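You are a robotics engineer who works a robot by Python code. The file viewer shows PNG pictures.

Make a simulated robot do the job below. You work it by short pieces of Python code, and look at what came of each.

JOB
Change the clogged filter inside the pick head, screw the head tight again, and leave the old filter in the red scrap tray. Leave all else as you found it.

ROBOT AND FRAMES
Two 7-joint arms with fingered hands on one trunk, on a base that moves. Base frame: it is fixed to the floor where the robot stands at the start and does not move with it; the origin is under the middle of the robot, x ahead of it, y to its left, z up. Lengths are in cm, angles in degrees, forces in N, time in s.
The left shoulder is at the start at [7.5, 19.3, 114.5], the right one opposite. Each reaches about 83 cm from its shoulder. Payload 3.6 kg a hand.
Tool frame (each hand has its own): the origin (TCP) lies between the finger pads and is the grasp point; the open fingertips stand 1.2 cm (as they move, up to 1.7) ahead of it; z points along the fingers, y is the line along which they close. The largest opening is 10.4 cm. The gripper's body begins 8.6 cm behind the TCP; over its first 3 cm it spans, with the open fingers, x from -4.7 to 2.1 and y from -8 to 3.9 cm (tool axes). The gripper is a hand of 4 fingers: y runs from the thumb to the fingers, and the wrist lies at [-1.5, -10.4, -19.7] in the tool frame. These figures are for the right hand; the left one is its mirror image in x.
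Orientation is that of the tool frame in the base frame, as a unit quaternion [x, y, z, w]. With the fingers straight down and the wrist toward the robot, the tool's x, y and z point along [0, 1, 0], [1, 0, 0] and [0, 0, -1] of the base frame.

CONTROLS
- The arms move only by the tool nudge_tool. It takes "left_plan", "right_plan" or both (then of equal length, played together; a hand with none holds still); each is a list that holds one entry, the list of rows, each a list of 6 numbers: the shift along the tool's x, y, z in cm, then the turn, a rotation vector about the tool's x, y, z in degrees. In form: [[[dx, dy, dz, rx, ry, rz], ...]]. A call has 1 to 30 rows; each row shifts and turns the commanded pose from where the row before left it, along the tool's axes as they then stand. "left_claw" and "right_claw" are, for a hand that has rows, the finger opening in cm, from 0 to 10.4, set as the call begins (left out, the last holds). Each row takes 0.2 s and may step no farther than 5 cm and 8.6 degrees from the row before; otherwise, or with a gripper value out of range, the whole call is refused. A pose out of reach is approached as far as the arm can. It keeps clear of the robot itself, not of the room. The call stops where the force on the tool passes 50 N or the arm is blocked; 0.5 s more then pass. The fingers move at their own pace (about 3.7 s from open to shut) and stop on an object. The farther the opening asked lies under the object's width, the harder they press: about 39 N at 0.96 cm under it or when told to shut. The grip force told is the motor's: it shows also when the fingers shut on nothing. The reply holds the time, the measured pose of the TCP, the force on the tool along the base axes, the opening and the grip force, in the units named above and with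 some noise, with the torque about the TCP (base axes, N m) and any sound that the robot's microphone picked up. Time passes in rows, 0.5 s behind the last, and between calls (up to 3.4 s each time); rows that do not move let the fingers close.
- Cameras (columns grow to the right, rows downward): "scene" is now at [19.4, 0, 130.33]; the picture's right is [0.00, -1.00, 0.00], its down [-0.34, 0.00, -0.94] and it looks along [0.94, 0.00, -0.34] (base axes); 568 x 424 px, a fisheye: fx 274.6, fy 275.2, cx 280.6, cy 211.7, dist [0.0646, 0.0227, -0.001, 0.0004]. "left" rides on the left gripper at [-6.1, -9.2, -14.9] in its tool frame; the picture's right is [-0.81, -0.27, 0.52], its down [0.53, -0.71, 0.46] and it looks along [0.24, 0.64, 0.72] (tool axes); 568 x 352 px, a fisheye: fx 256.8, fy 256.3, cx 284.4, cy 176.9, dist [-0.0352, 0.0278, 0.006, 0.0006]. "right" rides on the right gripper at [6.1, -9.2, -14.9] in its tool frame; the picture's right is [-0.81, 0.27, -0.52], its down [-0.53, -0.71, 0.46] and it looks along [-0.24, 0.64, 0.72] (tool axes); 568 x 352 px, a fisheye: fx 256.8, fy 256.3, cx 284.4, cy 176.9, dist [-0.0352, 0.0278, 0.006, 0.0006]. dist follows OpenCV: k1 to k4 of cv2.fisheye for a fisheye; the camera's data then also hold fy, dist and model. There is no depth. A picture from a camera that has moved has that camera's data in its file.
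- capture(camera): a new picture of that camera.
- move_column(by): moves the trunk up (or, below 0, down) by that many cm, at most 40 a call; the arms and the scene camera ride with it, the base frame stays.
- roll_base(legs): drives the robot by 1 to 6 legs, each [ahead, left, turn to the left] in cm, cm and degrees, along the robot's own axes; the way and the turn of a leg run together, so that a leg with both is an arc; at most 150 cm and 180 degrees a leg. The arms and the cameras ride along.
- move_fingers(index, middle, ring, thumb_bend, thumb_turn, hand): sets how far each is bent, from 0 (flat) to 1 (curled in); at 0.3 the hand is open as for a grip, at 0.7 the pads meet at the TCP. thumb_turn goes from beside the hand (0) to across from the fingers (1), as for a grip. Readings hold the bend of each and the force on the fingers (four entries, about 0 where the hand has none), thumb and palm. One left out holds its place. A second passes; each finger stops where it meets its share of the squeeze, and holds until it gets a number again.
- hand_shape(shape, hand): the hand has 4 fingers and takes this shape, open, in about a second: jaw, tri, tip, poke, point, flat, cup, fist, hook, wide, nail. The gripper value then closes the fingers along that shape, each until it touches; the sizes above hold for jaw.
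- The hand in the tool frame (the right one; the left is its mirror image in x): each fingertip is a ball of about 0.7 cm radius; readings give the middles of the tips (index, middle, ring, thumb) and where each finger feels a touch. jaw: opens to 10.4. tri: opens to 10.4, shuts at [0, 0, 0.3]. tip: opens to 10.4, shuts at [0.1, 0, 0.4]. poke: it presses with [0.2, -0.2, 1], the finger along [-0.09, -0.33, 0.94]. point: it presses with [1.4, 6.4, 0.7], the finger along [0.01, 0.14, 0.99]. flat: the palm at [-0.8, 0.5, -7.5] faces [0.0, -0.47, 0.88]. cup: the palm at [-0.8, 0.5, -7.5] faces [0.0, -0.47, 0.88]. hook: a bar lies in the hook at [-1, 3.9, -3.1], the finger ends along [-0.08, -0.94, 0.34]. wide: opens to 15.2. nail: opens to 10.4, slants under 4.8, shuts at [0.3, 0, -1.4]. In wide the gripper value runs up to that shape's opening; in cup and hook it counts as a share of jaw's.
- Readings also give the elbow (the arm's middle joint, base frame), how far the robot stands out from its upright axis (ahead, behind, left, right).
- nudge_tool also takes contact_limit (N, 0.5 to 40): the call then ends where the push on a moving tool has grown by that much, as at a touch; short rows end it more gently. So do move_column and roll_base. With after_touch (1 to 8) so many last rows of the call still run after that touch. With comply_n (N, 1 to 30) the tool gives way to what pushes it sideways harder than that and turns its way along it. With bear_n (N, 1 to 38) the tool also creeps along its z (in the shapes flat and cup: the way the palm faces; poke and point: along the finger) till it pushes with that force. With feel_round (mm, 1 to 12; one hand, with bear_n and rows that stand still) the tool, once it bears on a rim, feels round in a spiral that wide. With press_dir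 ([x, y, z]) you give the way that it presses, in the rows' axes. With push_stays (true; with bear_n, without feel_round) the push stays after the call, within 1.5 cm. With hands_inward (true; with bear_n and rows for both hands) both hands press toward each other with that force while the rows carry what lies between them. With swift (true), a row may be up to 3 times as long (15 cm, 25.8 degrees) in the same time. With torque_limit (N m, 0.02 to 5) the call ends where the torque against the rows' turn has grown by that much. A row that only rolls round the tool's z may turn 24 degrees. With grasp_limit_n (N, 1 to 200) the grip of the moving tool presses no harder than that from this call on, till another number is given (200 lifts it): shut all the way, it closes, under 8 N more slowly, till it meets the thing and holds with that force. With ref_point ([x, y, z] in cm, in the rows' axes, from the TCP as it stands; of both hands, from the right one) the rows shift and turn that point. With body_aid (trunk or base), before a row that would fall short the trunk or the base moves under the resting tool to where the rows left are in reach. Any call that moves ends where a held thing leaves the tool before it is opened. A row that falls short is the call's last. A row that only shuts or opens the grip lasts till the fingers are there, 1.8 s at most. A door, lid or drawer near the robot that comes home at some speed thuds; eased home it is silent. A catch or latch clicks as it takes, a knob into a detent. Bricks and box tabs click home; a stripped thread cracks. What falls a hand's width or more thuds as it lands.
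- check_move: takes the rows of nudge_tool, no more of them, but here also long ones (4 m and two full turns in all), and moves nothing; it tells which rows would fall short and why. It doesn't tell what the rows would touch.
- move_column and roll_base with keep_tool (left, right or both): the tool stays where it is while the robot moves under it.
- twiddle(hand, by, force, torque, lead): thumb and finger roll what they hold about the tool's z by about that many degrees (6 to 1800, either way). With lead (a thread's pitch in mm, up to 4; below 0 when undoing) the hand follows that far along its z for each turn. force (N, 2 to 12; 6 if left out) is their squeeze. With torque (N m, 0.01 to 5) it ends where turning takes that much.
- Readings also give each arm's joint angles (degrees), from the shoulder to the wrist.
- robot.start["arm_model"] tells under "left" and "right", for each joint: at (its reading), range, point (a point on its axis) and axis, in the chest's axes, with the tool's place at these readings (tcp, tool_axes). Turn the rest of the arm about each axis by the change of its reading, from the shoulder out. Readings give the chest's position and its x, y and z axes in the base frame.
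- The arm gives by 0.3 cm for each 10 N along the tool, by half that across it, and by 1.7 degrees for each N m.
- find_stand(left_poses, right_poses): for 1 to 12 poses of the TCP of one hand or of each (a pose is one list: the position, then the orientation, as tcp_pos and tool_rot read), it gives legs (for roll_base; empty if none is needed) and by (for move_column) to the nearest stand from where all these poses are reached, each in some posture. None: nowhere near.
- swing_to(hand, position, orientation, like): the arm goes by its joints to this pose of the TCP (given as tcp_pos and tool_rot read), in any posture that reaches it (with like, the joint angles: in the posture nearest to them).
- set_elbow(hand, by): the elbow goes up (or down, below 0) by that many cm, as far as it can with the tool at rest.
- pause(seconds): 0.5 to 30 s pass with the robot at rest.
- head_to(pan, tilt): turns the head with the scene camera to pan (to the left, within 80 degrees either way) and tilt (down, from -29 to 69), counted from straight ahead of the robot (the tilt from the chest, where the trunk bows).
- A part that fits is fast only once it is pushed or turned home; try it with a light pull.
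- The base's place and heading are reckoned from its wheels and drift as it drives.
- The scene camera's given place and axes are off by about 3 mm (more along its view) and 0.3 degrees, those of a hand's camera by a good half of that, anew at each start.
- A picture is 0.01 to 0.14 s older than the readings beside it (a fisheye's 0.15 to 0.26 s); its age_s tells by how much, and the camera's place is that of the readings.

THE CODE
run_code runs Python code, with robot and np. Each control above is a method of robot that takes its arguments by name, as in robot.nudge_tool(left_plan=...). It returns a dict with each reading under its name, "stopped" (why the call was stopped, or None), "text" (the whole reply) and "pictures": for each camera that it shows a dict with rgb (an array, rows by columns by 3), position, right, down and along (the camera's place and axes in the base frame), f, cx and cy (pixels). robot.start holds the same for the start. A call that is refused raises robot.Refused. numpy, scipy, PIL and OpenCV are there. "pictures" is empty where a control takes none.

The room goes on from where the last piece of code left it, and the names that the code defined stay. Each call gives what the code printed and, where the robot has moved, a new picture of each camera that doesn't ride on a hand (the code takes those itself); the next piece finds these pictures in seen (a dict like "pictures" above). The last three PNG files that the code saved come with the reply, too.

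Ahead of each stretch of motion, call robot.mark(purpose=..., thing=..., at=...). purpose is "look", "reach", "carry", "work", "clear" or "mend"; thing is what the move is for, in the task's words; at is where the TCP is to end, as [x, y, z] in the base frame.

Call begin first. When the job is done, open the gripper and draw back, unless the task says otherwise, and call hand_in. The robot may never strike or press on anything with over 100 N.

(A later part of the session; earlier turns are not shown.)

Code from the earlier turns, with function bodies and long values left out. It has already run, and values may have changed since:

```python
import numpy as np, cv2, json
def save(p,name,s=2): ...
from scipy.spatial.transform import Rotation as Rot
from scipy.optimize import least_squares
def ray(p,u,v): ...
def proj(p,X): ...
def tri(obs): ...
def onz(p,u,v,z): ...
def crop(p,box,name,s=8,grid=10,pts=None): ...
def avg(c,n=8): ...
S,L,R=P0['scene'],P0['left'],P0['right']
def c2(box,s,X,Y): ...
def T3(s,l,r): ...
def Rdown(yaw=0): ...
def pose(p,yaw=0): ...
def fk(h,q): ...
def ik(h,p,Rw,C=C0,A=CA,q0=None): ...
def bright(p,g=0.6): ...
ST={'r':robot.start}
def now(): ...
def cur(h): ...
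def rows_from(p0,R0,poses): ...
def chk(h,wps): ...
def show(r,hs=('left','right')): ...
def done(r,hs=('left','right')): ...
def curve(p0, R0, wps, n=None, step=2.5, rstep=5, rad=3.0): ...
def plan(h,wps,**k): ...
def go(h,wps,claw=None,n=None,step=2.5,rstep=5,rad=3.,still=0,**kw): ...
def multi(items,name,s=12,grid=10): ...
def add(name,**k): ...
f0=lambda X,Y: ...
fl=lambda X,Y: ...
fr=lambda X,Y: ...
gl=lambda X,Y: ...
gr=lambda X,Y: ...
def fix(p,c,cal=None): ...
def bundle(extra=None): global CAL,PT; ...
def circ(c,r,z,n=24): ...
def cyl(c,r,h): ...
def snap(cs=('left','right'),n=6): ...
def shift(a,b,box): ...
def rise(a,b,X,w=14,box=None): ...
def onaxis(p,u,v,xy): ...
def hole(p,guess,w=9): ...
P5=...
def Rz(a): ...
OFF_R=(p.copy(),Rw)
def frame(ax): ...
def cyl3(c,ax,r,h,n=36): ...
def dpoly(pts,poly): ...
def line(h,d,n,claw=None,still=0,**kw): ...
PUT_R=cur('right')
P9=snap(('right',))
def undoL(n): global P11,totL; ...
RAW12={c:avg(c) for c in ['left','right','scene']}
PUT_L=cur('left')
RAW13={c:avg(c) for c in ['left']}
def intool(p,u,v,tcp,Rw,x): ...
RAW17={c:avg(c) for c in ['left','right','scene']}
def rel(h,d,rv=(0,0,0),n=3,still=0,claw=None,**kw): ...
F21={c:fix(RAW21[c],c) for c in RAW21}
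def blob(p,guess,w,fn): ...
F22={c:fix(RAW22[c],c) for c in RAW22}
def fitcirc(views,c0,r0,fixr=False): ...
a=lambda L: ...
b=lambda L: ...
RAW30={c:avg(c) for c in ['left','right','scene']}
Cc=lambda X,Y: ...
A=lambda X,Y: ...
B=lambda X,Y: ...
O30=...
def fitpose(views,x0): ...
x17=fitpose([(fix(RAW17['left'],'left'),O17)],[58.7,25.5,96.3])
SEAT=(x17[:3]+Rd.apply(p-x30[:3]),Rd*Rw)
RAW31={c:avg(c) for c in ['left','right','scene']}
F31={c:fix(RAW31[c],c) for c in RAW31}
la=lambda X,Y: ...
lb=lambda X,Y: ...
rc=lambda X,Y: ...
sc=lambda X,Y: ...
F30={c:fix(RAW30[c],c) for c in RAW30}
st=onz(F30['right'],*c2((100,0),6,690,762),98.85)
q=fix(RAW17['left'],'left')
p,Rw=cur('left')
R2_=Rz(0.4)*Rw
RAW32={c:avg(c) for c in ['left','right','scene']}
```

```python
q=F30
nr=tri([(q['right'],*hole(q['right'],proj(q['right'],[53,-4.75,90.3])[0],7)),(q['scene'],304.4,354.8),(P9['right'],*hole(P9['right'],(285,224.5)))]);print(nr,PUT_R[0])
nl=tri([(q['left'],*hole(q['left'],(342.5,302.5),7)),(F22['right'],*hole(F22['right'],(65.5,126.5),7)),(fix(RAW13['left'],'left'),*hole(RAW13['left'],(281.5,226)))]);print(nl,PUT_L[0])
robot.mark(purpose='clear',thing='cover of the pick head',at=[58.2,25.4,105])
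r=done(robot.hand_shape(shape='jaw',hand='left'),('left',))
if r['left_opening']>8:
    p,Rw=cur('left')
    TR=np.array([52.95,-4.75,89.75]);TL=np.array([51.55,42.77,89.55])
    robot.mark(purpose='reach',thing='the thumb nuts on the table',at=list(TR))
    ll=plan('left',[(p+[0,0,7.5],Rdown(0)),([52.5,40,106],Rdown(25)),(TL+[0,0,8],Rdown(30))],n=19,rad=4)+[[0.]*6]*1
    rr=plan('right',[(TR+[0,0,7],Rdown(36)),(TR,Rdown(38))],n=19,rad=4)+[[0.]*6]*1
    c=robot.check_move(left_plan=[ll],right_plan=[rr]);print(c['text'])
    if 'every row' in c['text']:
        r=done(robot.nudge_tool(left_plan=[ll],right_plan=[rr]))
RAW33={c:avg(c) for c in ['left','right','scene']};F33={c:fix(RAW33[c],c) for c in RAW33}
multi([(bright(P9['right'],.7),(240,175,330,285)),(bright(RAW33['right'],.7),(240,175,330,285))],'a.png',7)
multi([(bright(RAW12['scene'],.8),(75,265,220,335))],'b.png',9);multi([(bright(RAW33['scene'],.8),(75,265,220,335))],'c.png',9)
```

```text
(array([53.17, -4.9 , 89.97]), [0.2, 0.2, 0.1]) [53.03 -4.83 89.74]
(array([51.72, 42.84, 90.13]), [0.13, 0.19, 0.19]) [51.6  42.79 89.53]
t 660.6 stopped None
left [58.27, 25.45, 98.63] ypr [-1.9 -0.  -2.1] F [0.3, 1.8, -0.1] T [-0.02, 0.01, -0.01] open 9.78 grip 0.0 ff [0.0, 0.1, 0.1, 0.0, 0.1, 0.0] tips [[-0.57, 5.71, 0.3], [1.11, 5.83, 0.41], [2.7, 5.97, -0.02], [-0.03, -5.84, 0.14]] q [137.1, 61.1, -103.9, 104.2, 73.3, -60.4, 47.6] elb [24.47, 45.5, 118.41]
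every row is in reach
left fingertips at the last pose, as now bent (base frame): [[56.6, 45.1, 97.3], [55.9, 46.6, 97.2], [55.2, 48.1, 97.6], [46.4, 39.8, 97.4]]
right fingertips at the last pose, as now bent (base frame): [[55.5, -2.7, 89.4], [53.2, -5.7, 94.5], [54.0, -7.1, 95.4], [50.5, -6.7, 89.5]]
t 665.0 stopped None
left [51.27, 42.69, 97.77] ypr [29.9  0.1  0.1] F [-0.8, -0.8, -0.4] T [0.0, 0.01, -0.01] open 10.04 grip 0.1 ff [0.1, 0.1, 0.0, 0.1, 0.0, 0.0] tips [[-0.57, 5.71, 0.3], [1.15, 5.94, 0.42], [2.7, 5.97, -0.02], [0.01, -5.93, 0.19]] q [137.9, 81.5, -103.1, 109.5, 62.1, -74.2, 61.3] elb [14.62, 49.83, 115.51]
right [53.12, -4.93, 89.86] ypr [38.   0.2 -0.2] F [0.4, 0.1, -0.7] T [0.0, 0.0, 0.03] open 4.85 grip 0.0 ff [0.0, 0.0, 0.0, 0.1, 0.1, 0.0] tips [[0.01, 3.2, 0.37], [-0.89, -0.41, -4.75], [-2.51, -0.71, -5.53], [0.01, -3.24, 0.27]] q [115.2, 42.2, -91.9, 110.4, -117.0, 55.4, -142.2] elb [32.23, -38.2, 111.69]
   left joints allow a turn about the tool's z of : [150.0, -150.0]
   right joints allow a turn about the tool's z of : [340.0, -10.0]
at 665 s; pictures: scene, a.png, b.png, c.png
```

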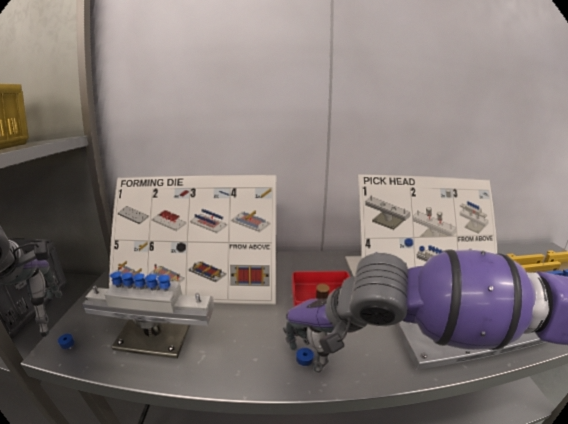

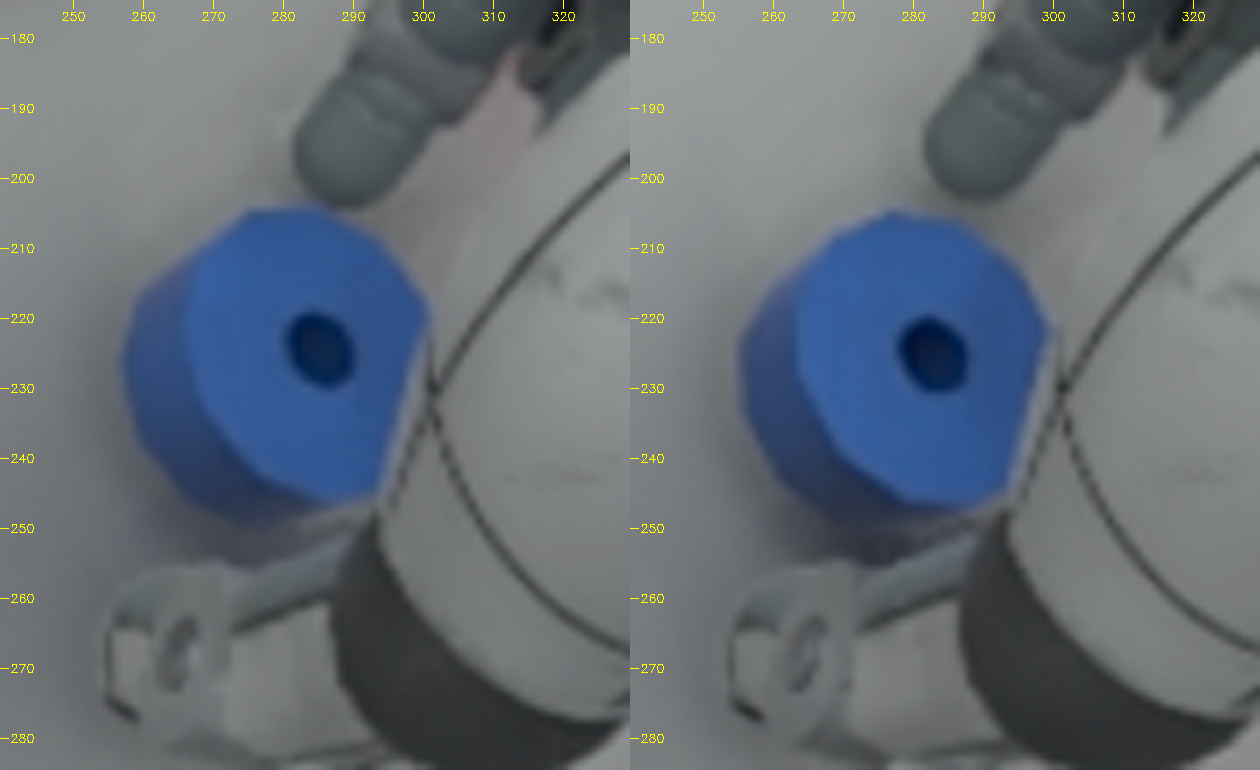

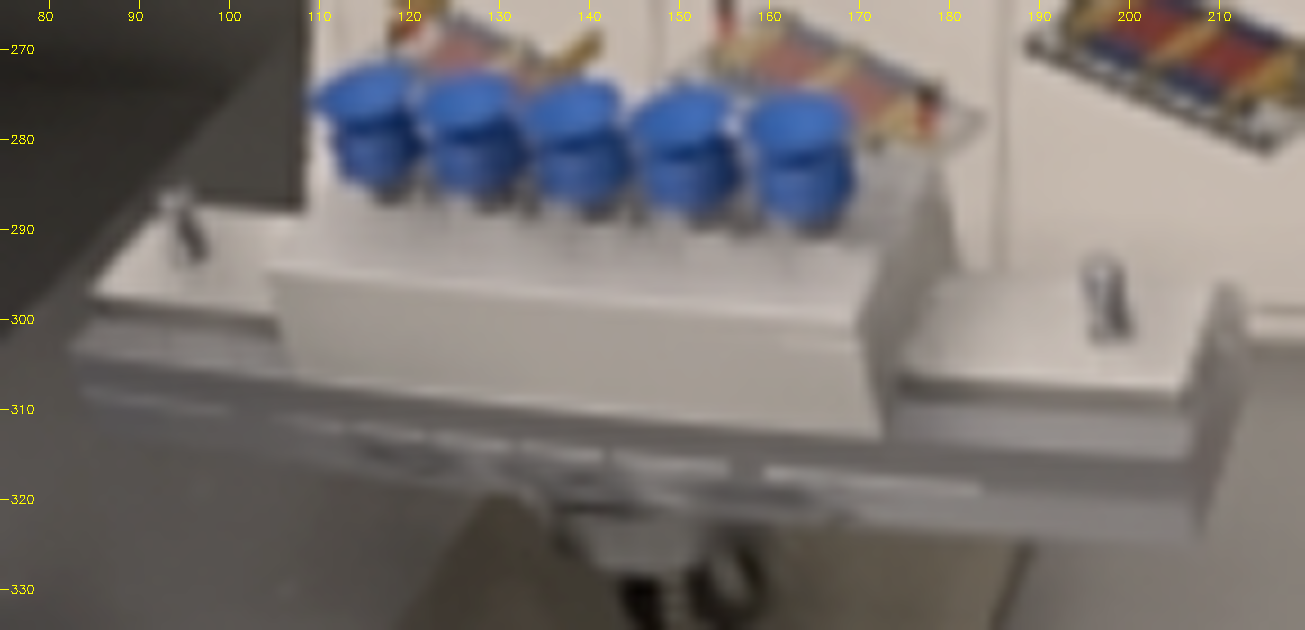

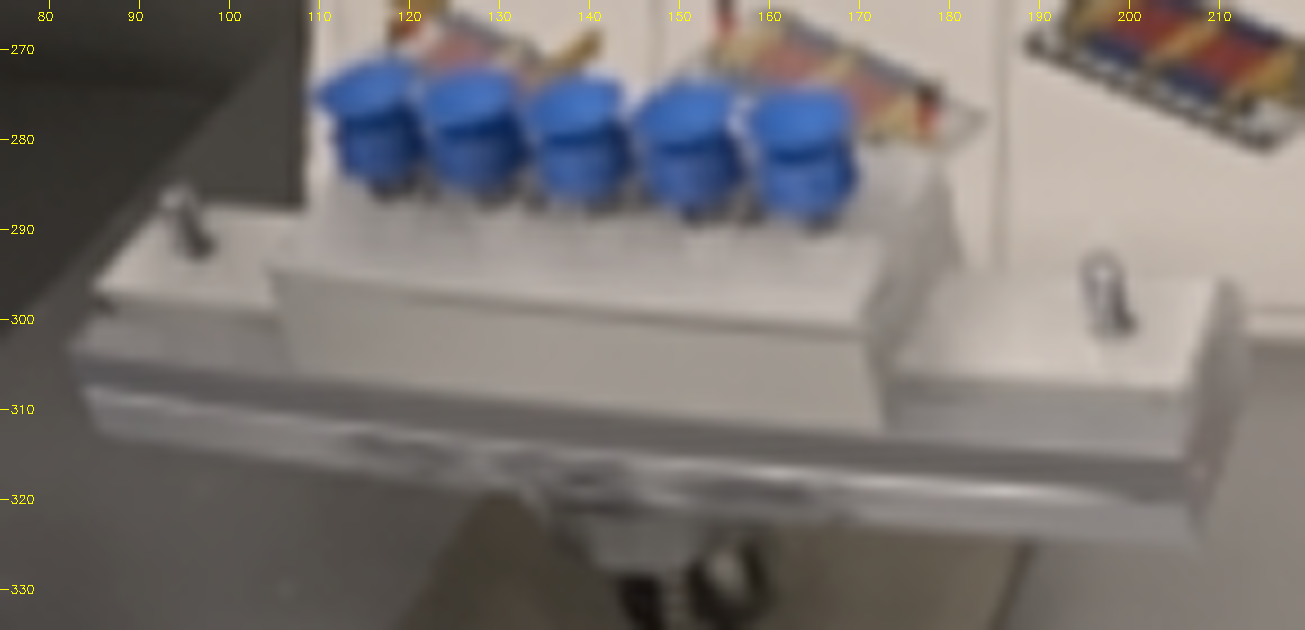

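```python
p,Rw=cur('right');print(intool(F33['right'],*hole(F33['right'],(283,225)),p,Rw,0))
r=line('right',[0,0,0],1,claw=0,still=2,grasp_limit_n=7)
RAW34={c:avg(c) for c in ['right']}
if r['right_grasp_force']>4 and r['right_opening']>2:
    p,Rw=cur('right');SR=np.array([58.7,14.45,101.4])
    wps=[(p+[0.3,0.5,12],Rw),(SR+[0,0,3.5],Rw),(SR,Rw)]
    c=chk('right',wps)
    if 'every row' in c['text']:
        robot.mark(purpose='carry',thing='right thumb nut, onto its stud',at=[58.7,14.45,99.4])
        r=go('right',wps,rad=4,step=2.8,still=2)
RAW35={c:avg(c) for c in ['left','right','scene']};F35={c:fix(RAW35[c],c) for c in RAW35}
multi([(bright(RAW34['right'],.7),(235,185,320,285)),(bright(RAW35['right'],.7),(215,185,320,285))],'a.png',7)
multi([(bright(RAW35['scene'],.7),(170,270,225,330))],'b.png',12)
save(RAW35['left'],'left.png')
```

```text
[ 0.    0.36 -0.13]
t 667.1 stopped None
right [53.1, -4.92, 89.85] ypr [38.   0.2 -0.2] F [0.0, 0.0, -0.1] T [-0.01, 0.01, 0.0] open 2.51 grip 6.9 ff [6.8, 0.1, 0.0, 0.0, 6.9, 0.1] tips [[0.03, 1.77, 0.41], [-0.87, -0.28, -5.52], [-2.5, -0.69, -6.34], [0.03, -2.23, 0.27]] q [115.2, 42.2, -91.9, 110.4, -117.0, 55.5, -142.2] elb [32.23, -38.2, 111.69]
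   left_mean force : [-0.1, -0.11, -0.02]
   right_mean force : [0.15, -0.04, 0.0]
   right_touch : [[0.13, 1.4, 0.33], None, None, [-0.09, -1.72, 0.34]]
   right joints allow a turn about the tool's z of : [340.0, -10.0]
every row is in reach
right fingertips at the last pose, as now bent (base frame): [[60.0, 15.7, 101.0], [58.9, 13.7, 106.9], [59.6, 12.2, 107.7], [56.9, 13.3, 101.1]]
t 671.1 stopped None
right [58.8, 14.5, 101.37] ypr [38.   0.2 -0.2] F [-0.3, -0.5, -0.7] T [0.03, -0.01, 0.01] open 2.45 grip 6.7 ff [6.7, 0.0, 0.0, 0.0, 6.6, 0.1] tips [[0.03, 1.77, 0.41], [-0.88, -0.24, -5.95], [-2.52, -0.58, -6.61], [0.01, -2.35, 0.29]] q [127.8, 4.6, -87.6, 73.5, -104.0, 63.9, -144.7] elb [38.59, -18.84, 118.25]
   left_mean force : [-0.04, -0.27, 0.03]
   right_mean force : [0.22, -0.04, -0.57]
   right_touch : [[0.17, 1.46, 0.41], None, None, [-0.1, -1.69, 0.27]]
   right joints allow a turn about the tool's z of : [70.0, -10.0]
at 671 s; pictures: scene, a.png, b.png, left.png
```

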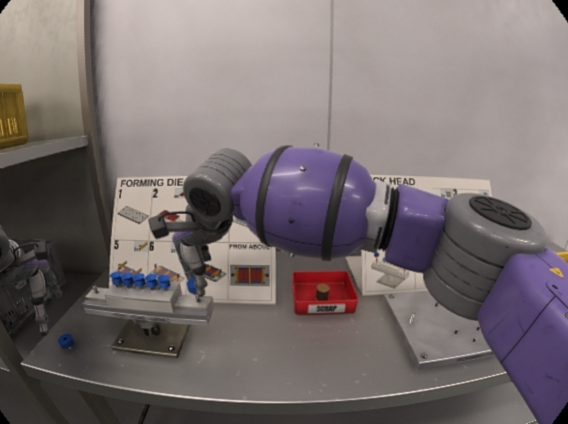

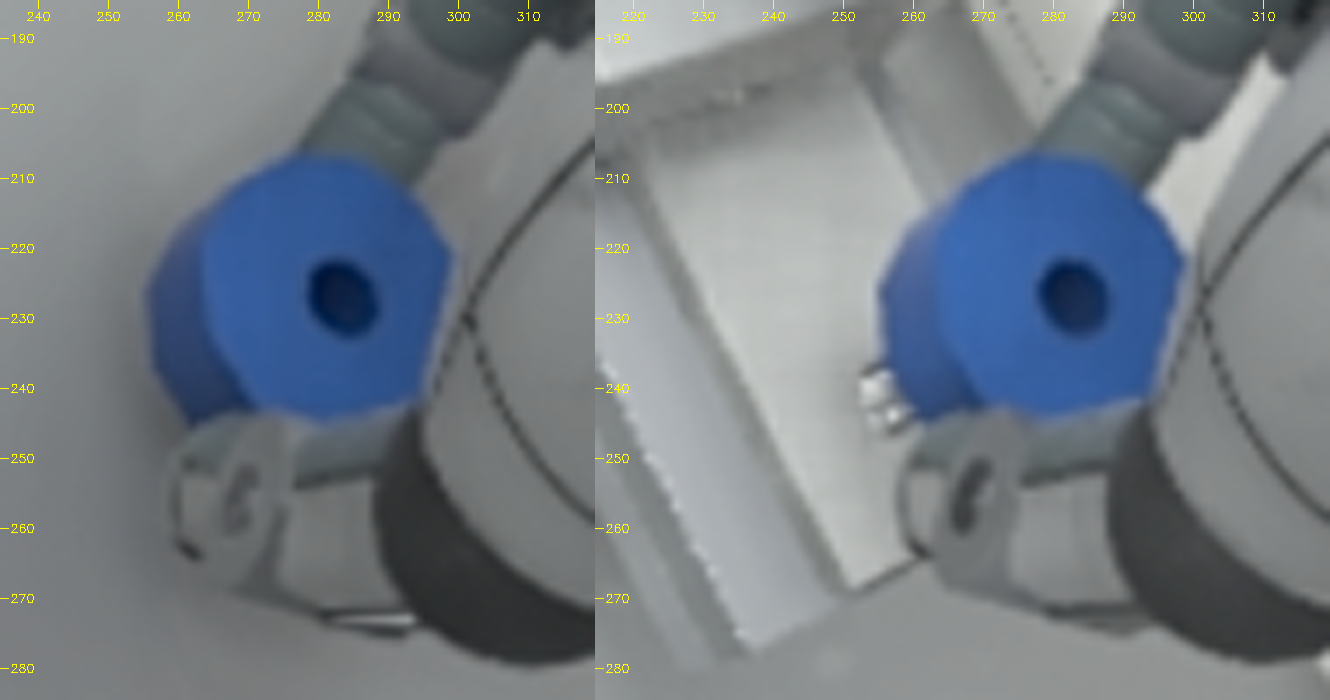

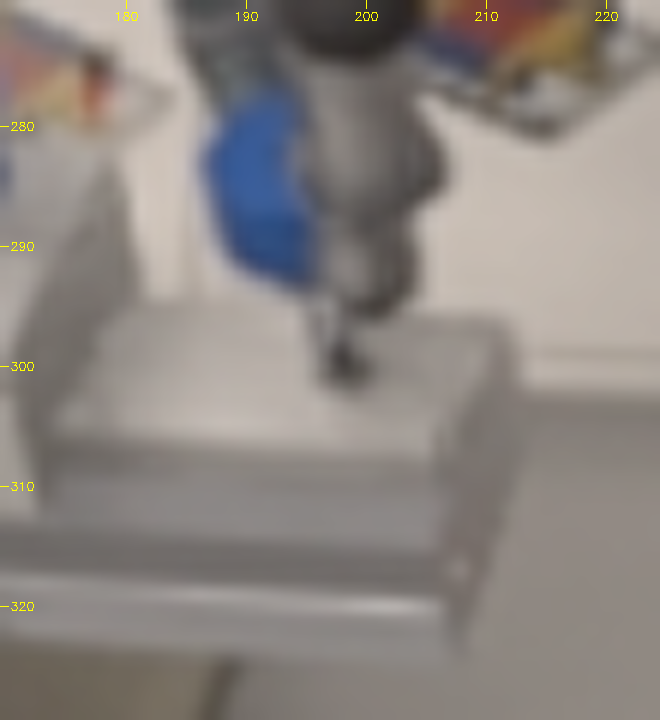

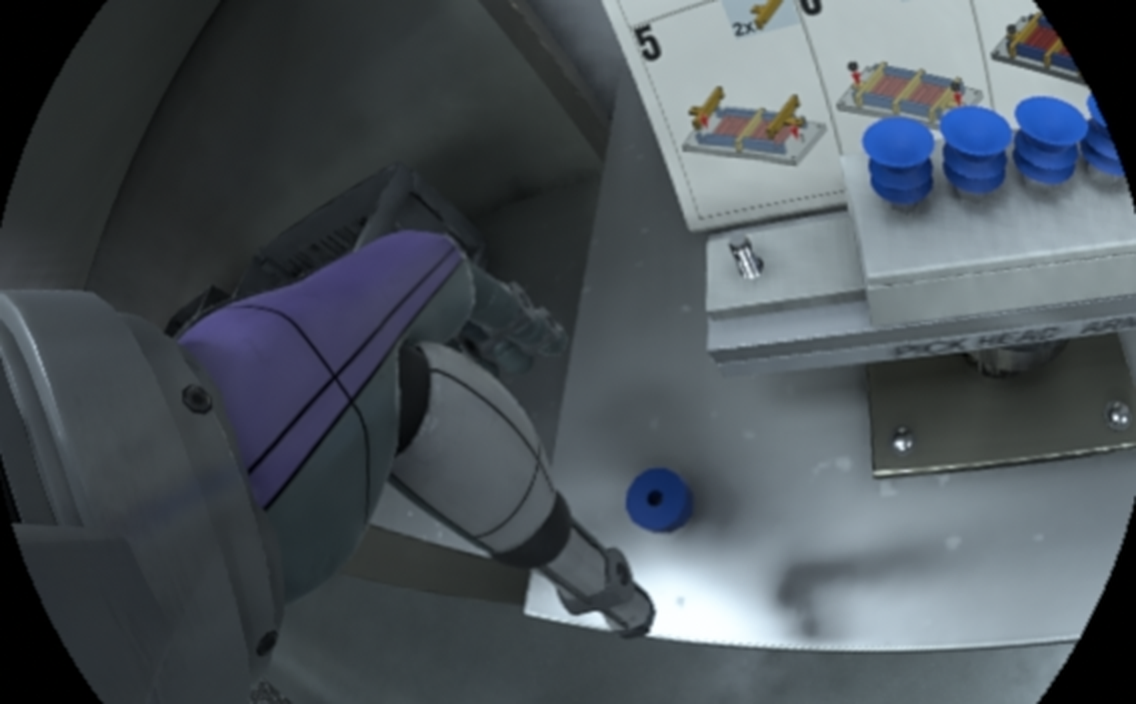

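```python
def intool_y(p,uv,tcp,Rw,y):
    o,d=ray(p,*uv);o=Rw.inv().apply(o-tcp);d=Rw.inv().apply(d);return o+d*(y-o[1])/d[1]
p,Rw=cur('right')
n_ref=intool_y(P5['right'],hole(P5['right'],(285,223)),*OFF_R,0.15);n_now=intool_y(F35['right'],hole(F35['right'],(283,227)),p,Rw,-0.15)
print('in tool',n_ref.round(2),n_now.round(2))
W_ref=OFF_R[0]+OFF_R[1].apply(n_ref);W_now=p+Rw.apply(n_now);print('world',W_ref.round(2),W_now.round(2))
def camshift(a,b,Xs,w=10):
    obs=[]
    for X in Xs:
        u,v=proj(a,X)[0];box=(int(u-w),int(v-w),int(u+w),int(v+w))
        if box[0]<0 or box[1]<0 or box[2]>568 or box[3]>352: continue
        d,sc=shift(a,b,box);e=np.array([u,v])+d-proj(b,X)[0]
        print(np.round(X,1),e.round(2),sc)
        if sc>0.8 and np.linalg.norm(e)<6: obs.append((X,np.array([u,v])+d))
    def f(x):
        q=dict(b);q['position']=b['position']+x[:3];Rm=Rot.from_rotvec(x[3:],degrees=True)
        for k in ['right','down','along']:q[k]=Rm.apply(b[k])
        return np.r_[np.concatenate([(proj(q,X)[0]-uv)/.3 for X,uv in obs]),x[:3]/.2,x[3:]/.3]
    s=least_squares(f,np.zeros(6),loss='soft_l1');return s.x
x=camshift(P5['right'],F35['right'],[PT['boL'],PT['boR'],PT['plFL'],PT['plFR'],PT['knob'],PT['btFR'],PT['btFL'],PT['btBR'],PT['cup5']+[0,-1.1,0],np.array([55.9,12.45,96.4]),np.array([57.1,12.5,97.])])
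print(x.round(2));c0=F35['right']['position'];Wc=c0+x[:3]+Rot.from_rotvec(x[3:],degrees=True).apply(W_now-c0);print('corrected',Wc.round(2),'delta',(W_ref-Wc).round(2))
```

```text
in tool [-0.05  0.15 -0.48] [-0.02 -0.15 -0.48]
world [ 58.74  14.55 100.55] [ 58.69  14.4  101.85]
[54.2 31.  89. ] [1.   0.18] 0.84
[54.3 20.  89. ] [ 1.22 -0.17] 0.91
[52.9 32.5 88.4] [1.26 0.98] 0.83
[52.8 18.5 88.6] [ 0.95 -0.23] 0.96
[75.8 23.1 99.2] [ 0.93 -0.07] 0.92
[56.  18.8 99.2] [ 2.96 -0.42] 0.98
[56.  32.1 99.4] [ -3.12 -20.78] 0.86
[61.5 18.7 99.3] [11.79 -5.83] 0.92
[ 58.7  19.4 101.9] [ 3.05 -0.  ] 0.97
[55.9 12.4 96.4] [1.58 0.34] 0.88
[57.1 12.5 97. ] [ 4.68 -1.23] 0.67
[-0.21  0.06 -0.11  0.02 -0.18  0.02]
corrected [ 58.53  14.46 101.78] delta [ 0.2   0.09 -1.23]
at 671 s; pictures: none, as the robot has not moved
```

```python
p,Rw=cur('right')
r=go('right',[(p+[.11,.1,-.35],Rw),(p+[.11,.1,-2.8],Rw)],n=13,rad=.2,contact_limit=3)
RAW36={c:avg(c) for c in ['right','scene']};F36={c:fix(RAW36[c],c) for c in RAW36}
multi([(bright(RAW36['right'],.7),(215,185,320,285)),(bright(RAW36['scene'],.7),(150,250,235,340))],'a.png',7)
```

```text
t 673.7 stopped stopped in row 10 (right hand): the force on the tool changed by as much as was asked; the commanded pose now lies on the row's line, as far along as the tool got
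right [58.64, 14.64, 99.57] ypr [38.   0.2 -0.2] F [-0.8, -1.8, 0.0] T [-0.02, 0.03, 0.0] open 2.44 grip 7.0 ff [6.2, 0.0, 0.0, 0.0, 7.6, 0.0] tips [[0.03, 1.77, 0.41], [-0.88, -0.24, -5.95], [-2.52, -0.58, -6.61], [0.01, -2.35, 0.29]] q [126.3, 4.5, -88.6, 73.8, -105.5, 62.6, -143.9] elb [38.89, -18.35, 117.51]
   right_touch : [[0.09, 1.36, 0.41], None, None, [-0.25, -1.89, 0.29]]
   right joints allow a turn about the tool's z of : [70.0, -10.0]
   stopped in row 10 (right hand) : the force on the tool changed by as much as was asked; the commanded pose now lies on the row's line, as far along as the tool got
at 674 s; pictures: scene, a.png
```

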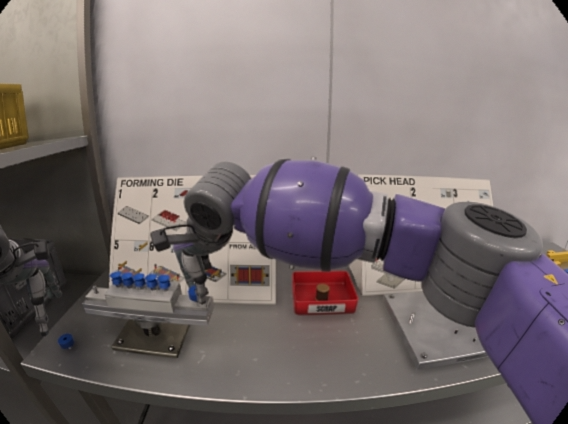

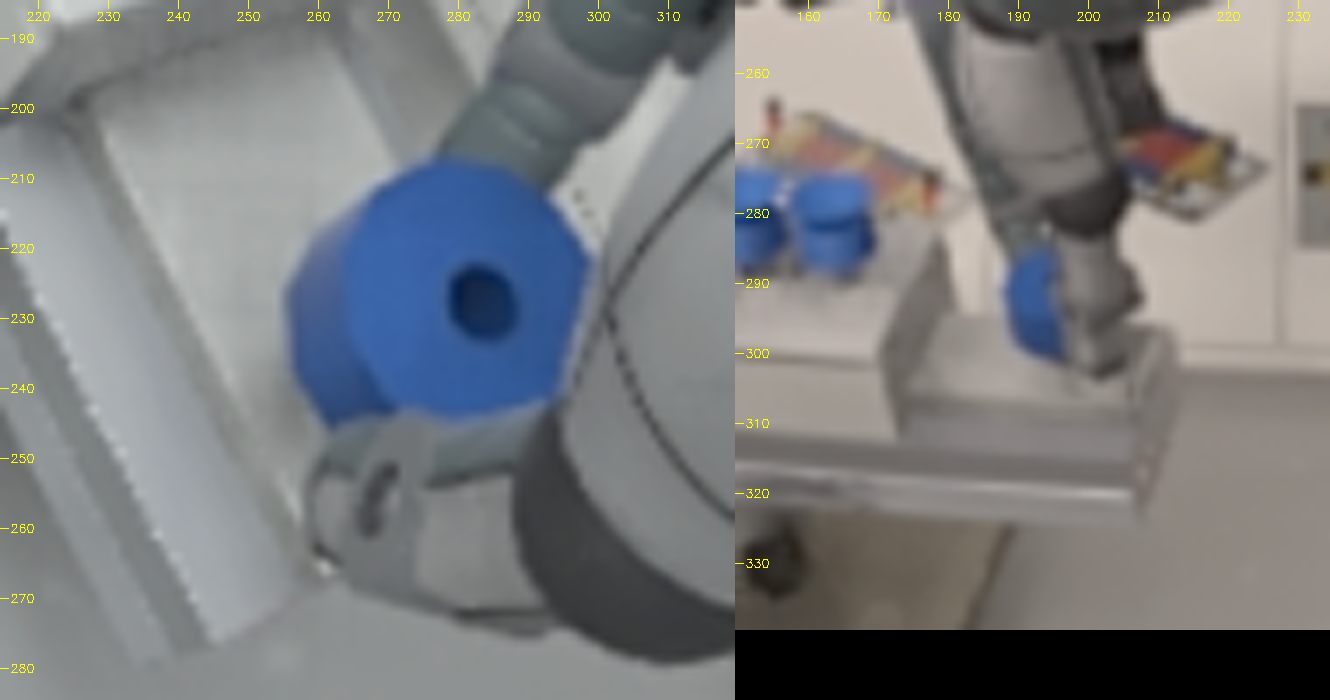

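```python
robot.mark(purpose='work',thing='right thumb nut, screwed tight',at=[58.7,14.5,98.85])
rows=[[0,0,0,0,0,a] for a in (8,12,14,14,12,5)]
c=robot.check_move(right_plan=[rows]);print(c['text'])
if 'every row' in c['text']:
    r=done(robot.nudge_tool(right_plan=[rows],bear_n=2,torque_limit=0.25,ref_point=[0,-0.25,0]),('right',))
RAW37={c:avg(c) for c in ['right','scene']};F37={c:fix(RAW37[c],c) for c in RAW37}
multi([(bright(RAW37['right'],.7),(215,185,320,285)),(bright(RAW37['scene'],.7),(150,250,235,340))],'a.png',7)
```

```text
every row is in reach
right fingertips at the last pose, as now bent (base frame): [[60.3, 13.9, 99.0], [58.1, 14.0, 105.3], [57.1, 12.7, 106.0], [56.7, 15.8, 99.1]]
t 675.4 stopped None
right [58.8, 14.56, 99.6] ypr [-26.8   0.1  -0.2] F [-1.4, -1.9, 1.5] T [0.0, -0.05, 0.01] open 2.29 grip 7.1 ff [6.8, 0.1, 0.0, 0.1, 6.3, 0.1] tips [[-0.03, 1.86, 0.55], [-0.88, -0.24, -5.95], [-2.66, -0.45, -6.65], [-0.08, -2.19, 0.27]] q [130.9, -15.2, -95.3, 55.7, -113.7, 93.8, -83.8] elb [36.54, -8.27, 119.03]
   right_touch : [[0.01, 1.37, 0.45], None, None, [-0.16, -1.63, 0.28]]
   right joints allow a turn about the tool's z of : [10.0, -80.0]
at 675 s; pictures: scene, a.png
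```

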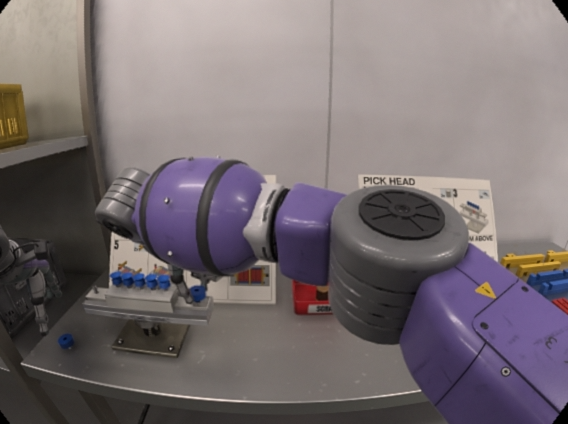

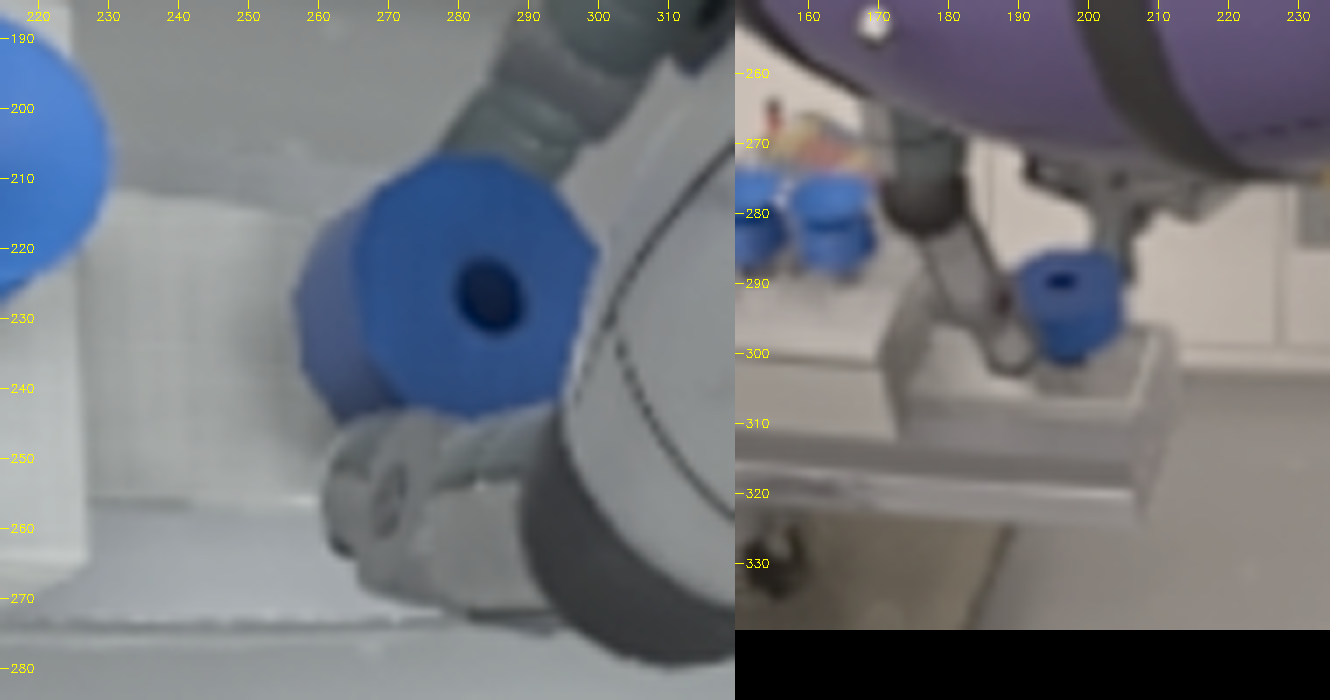

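```python
def prof(a,n):
    t=np.linspace(0,1,n+1);e=0.35*t+0.65*(3*t*t-2*t**3);return np.diff(e)*a
def yaw(h): return (cur(h)[1]*Rdown(0).inv()).as_euler('ZYX',degrees=True)
def brief(h,tag):
    r=ST['r'];print(tag,r['t'],r[h+'_tcp_pos'],yaw(h).round(1),'F',r[h+'_wrist_force'],'Tz',r[h+'_wrist_torque'][2],'op',r[h+'_opening'],'g',r[h+'_grasp_force'],r['stopped'] or '',[ (k,r[k]) for k in r if 'sound' in k or 'heard' in k])
def nut_z(n):
    s=fix(avg('scene',4),'scene');g=proj(s,PT[n]+[0,0,.4])[0]
    u0,v0=int(round(g[0])),int(round(g[1]));a=cv2.resize(s['rgb'][v0-4:v0+4,u0-4:u0+5,2].astype(np.float32),None,fx=10,fy=10,interpolation=cv2.INTER_CUBIC)
    a=cv2.GaussianBlur(a,(0,0),7);y,x=np.unravel_index(np.argmin(a),a.shape);uv=(u0-4+(x+.5)/10-.5,v0-4+(y+.5)/10-.5)
    return np.round(uv,1),onaxis(s,*uv,PT[n][:2])
def back(h,y_hi,target,claw=4.1,gain=0.6):
    p,Rw=cur(h);a=y_hi-yaw(h)[0];n=int(np.ceil(abs(a)/15))
    d=Rw.inv().apply((np.array(target)-p)*[gain,gain,1]);tilt=(Rw.inv()*Rdown(yaw(h)[0])).as_rotvec(degrees=True)
    if np.linalg.norm(tilt)<0.6: tilt*=0
    rows=[[0.]*6];acc=0
    if np.any(tilt): rows.append([0,0,0,float(tilt[0]),float(tilt[1]),0])
    for da in prof(-a,n):
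        dd=Rot.from_euler('z',-acc,degrees=True).apply(d/n);rows.append([*map(float,dd),0.,0.,float(da)]);acc+=da
    try: ST['r']=robot.nudge_tool(**{h+'_plan':[rows],h+'_claw':claw})
    except robot.Refused as e:
        rows=[[0.]*6,[*map(float,d),float(tilt[0]),float(tilt[1]),-6.]]+[[0,0,0,0,0,float(da)] for da in np.full(n-1,-(a-6)/(n-1))]
        ST['r']=robot.nudge_tool(**{h+'_plan':[rows],h+'_claw':claw})
    brief(h,' back');return ST['r']
def fwd(h,y_lo,grip=8,tl=0.12,per=13,**kw):
    a=yaw(h)[0]-y_lo;n=int(np.ceil(a/per))
    rows=[[0.]*6]+[[0,0,0,0,0,float(da)] for da in prof(a,n)]
    ST['r']=robot.nudge_tool(**{h+'_plan':[rows],h+'_claw':0},grasp_limit_n=grip,torque_limit=tl,**kw)
    brief(h,'fwd');return ST['r']
print('seated ref',onaxis(fix(S,'scene'),*f0(859,243),PT['nutR'][:2]),'now',nut_z('nutR'))
turnR=65
for i in range(3):
    r=back('right',41,[58.72,14.47,99.5-turnR/360*.15])
    if r['stopped']:break
    y0=yaw('right')[0];r=fwd('right',-25,bear_n=2);turnR+=y0-yaw('right')[0]
    print(round(turnR),nut_z('nutR'))
    if r['stopped']:break
RAW38={c:avg(c) for c in ['right','scene']}
multi([(bright(RAW38['right'],.7),(215,185,320,285)),(bright(RAW38['scene'],.7),(150,250,235,340))],'a.png',7)
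```

```text
seated ref [58.75 14.51 99.17] now (array([196.2, 289.8]), array([58.75, 14.51, 99.68]))
 back 678.0 [58.71, 14.4, 99.38] [40.8 -0.1 -0.3] F [0.3, 0.3, -0.7] Tz 0.01 op 4.26 g 0.1  []
fwd 681.5 [58.59, 14.42, 99.09] [-25.2  -0.2  -0.3] F [-0.1, -2.2, 1.8] Tz 0.05 op 2.8 g 8.4  []
131 (array([196.2, 290. ]), array([58.74, 14.53, 99.64]))
 back 684.0 [58.86, 14.43, 99.42] [41.3 -0.1 -0.2] F [-0.2, 0.0, -0.8] Tz -0.03 op 4.03 g 0.0  []
fwd 687.0 [58.76, 14.38, 99.45] [-25.5  -0.2   0. ] F [-0.2, -1.6, 2.3] Tz 0.05 op 2.43 g 7.9  []
198 (array([195.6, 288.6]), array([58.75, 14.5 , 99.64]))
 back 689.5 [58.74, 14.4, 99.44] [41.5 -0.4 -0.2] F [0.0, -0.1, -0.9] Tz 0.01 op 4.15 g 0.0  []
fwd 692.6 [58.68, 14.33, 99.08] [-25.1   0.2  -0.1] F [-0.6, -4.5, 1.9] Tz 0.01 op 2.77 g 8.3  []
264 (array([195.6, 288.6]), array([58.75, 14.5 , 99.63]))
at 693 s; pictures: scene, a.png
```

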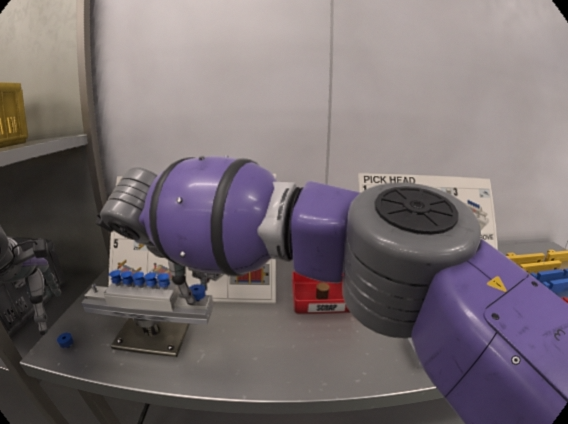

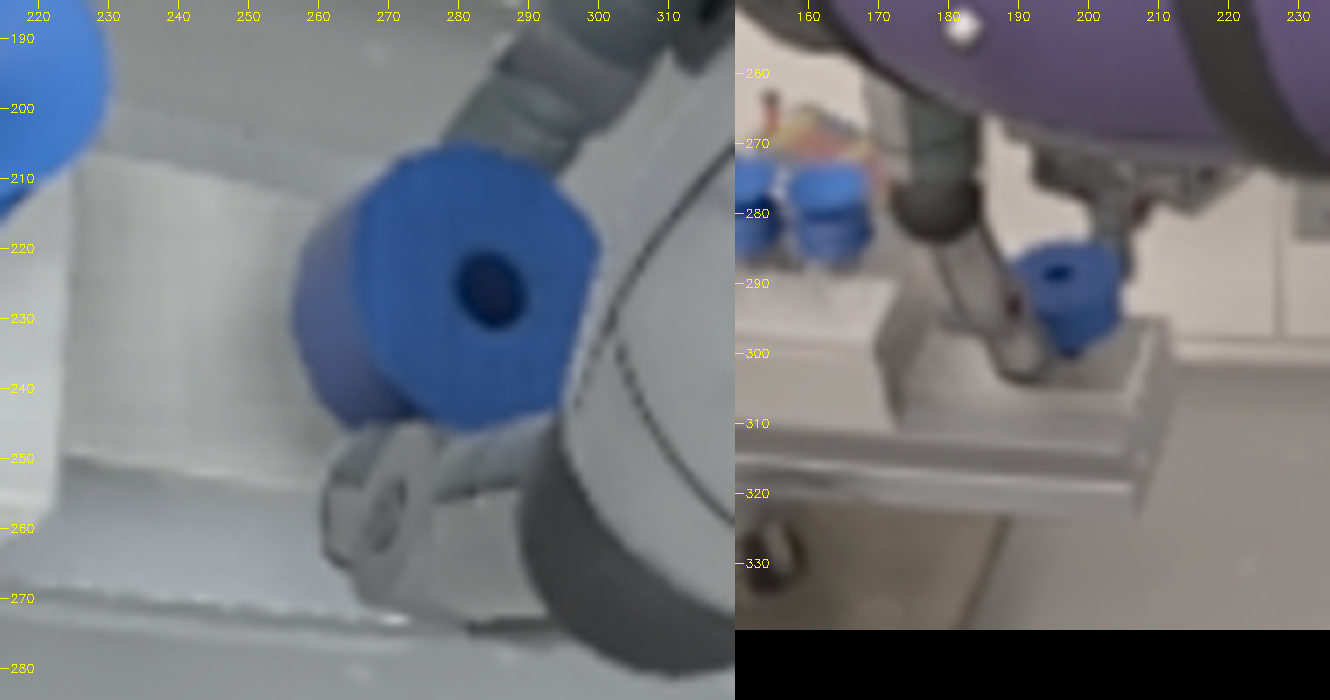

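```python
def fwd(h,y_lo,grip=8,tl=0.12,per=13,d=(0,0,0),**kw):
    a=yaw(h)[0]-y_lo;n=int(np.ceil(a/per));p,Rw=cur(h)
    rows=[[0,0,0,0,0,float(da)] for da in prof(a,n)]
    if np.any(d):
        assert rows[0][5]<8.6
        rows[0][:3]=map(float,Rw.inv().apply(np.array(d)/2));rows[-1][:3]=map(float,(Rz(-a+rows[-1][5])*Rw).inv().apply(np.array(d)/2))
    ST['r']=robot.nudge_tool(**{h+'_plan':[[[0.]*6]+rows],h+'_claw':0},grasp_limit_n=grip,torque_limit=tl,**kw)
    brief(h,'fwd');return ST['r']
def runR(n):
    global turnR
    for i in range(n):
        r=back('right',41,[58.72,14.42,max(98.9,99.4-turnR/360*.11)])
        if r['stopped']:break
        y0=yaw('right')[0]
        r=fwd('right',-25,d=(0,-.12,-.08),**(dict(bear_n=2) if turnR<380 else {}));turnR+=y0-yaw('right')[0]
        print(round(turnR),nut_z('nutR'))
        if r['stopped']:break
runR(8)
RAW38={c:avg(c) for c in ['right','scene']}
multi([(bright(RAW38['right'],.7),(215,185,320,285)),(bright(RAW38['scene'],.7),(150,250,235,340))],'a.png',7)
```

```text
back 695.1 [58.96, 14.55, 99.5] [41.2 -0.3  0.1] F [-0.8, -0.5, -0.3] Tz -0.01 op 4.09 g 0.2  []
fwd 698.5 [58.83, 14.31, 99.46] [-25.2  -0.1  -0.1] F [0.1, -2.4, 2.0] Tz 0.06 op 2.53 g 8.2  []
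331 (array([195.6, 288.8]), array([58.75, 14.51, 99.62]))
 back 701.0 [58.78, 14.42, 99.24] [41.2 -0.2 -0.1] F [-0.4, 0.9, 0.3] Tz -0.01 op 4.08 g 0.2  []
fwd 704.1 [58.56, 14.33, 99.15] [-25.6   0.1  -0.2] F [-1.2, 1.0, 2.5] Tz 0.02 op 2.63 g 7.9  []
398 (array([195.8, 289. ]), array([58.73, 14.57, 99.58]))
 back 706.6 [58.93, 14.26, 99.2] [41.4 -0.3 -0.4] F [-0.6, -0.2, 0.8] Tz -0.03 op 4.07 g 0.0  []
fwd 709.2 [58.59, 14.17, 99.07] [-25.2   0.2   0.3] F [-2.4, -1.1, 1.5] Tz 0.01 op 2.42 g 7.4  []
464 (array([196., 289.]), array([58.75, 14.5 , 99.54]))
 back 711.8 [58.89, 14.36, 99.24] [41.  -0.4 -0.2] F [-0.7, -0.7, -0.2] Tz -0.04 op 4.05 g 0.0  []
fwd 714.5 [58.72, 14.19, 99.13] [-25.3  -0.3   0.1] F [-3.4, -2.9, -1.8] Tz 0.06 op 2.54 g 7.9  []
530 (array([195.6, 289. ]), array([58.75, 14.51, 99.52]))
 back 717.5 [58.99, 14.36, 99.35] [41.3 -0.  -0.1] F [0.5, 0.3, -0.5] Tz 0.0 op 4.17 g 0.1  []
fwd 720.4 [58.76, 14.06, 99.21] [-25.2   0.2  -0. ] F [-5.5, -3.6, 0.8] Tz 0.01 op 2.49 g 8.1  []
597 (array([195.6, 289.2]), array([58.73, 14.55, 99.5 ]))
 back 723.3 [58.78, 14.47, 99.25] [41.5 -0.1 -0.2] F [1.2, -0.4, -0.2] Tz -0.01 op 4.12 g 0.0  []
fwd 726.2 [58.75, 14.24, 99.2] [-25.6   0.   -0.3] F [-2.8, -0.4, 1.0] Tz 0.04 op 2.5 g 7.9  []
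664 (array([195.6, 288.8]), array([58.74, 14.54, 99.5 ]))
 back 728.9 [59.01, 14.44, 99.01] [41.3 -0.1 -0.3] F [-0.1, -0.8, -0.2] Tz 0.0 op 3.98 g 0.0  []
fwd 731.6 [58.89, 14.13, 99.11] [-25.3   0.2   0.1] F [-1.7, -1.8, -0.3] Tz 0.03 op 2.59 g 6.5  []
731 (array([195.4, 289.2]), array([58.73, 14.57, 99.45]))
 back 734.0 [58.73, 14.45, 99.09] [41.2 -0.3 -0.1] F [0.2, 0.0, 0.9] Tz 0.0 op 4.18 g 0.2  []
fwd 736.7 [58.69, 14.26, 98.91] [-25.2  -0.2  -0.1] F [0.9, -0.5, 2.6] Tz 0.01 op 2.72 g 8.1  []
797 (array([195.6, 288.8]), array([58.73, 14.55, 99.43]))
at 737 s; pictures: scene, a.png
```

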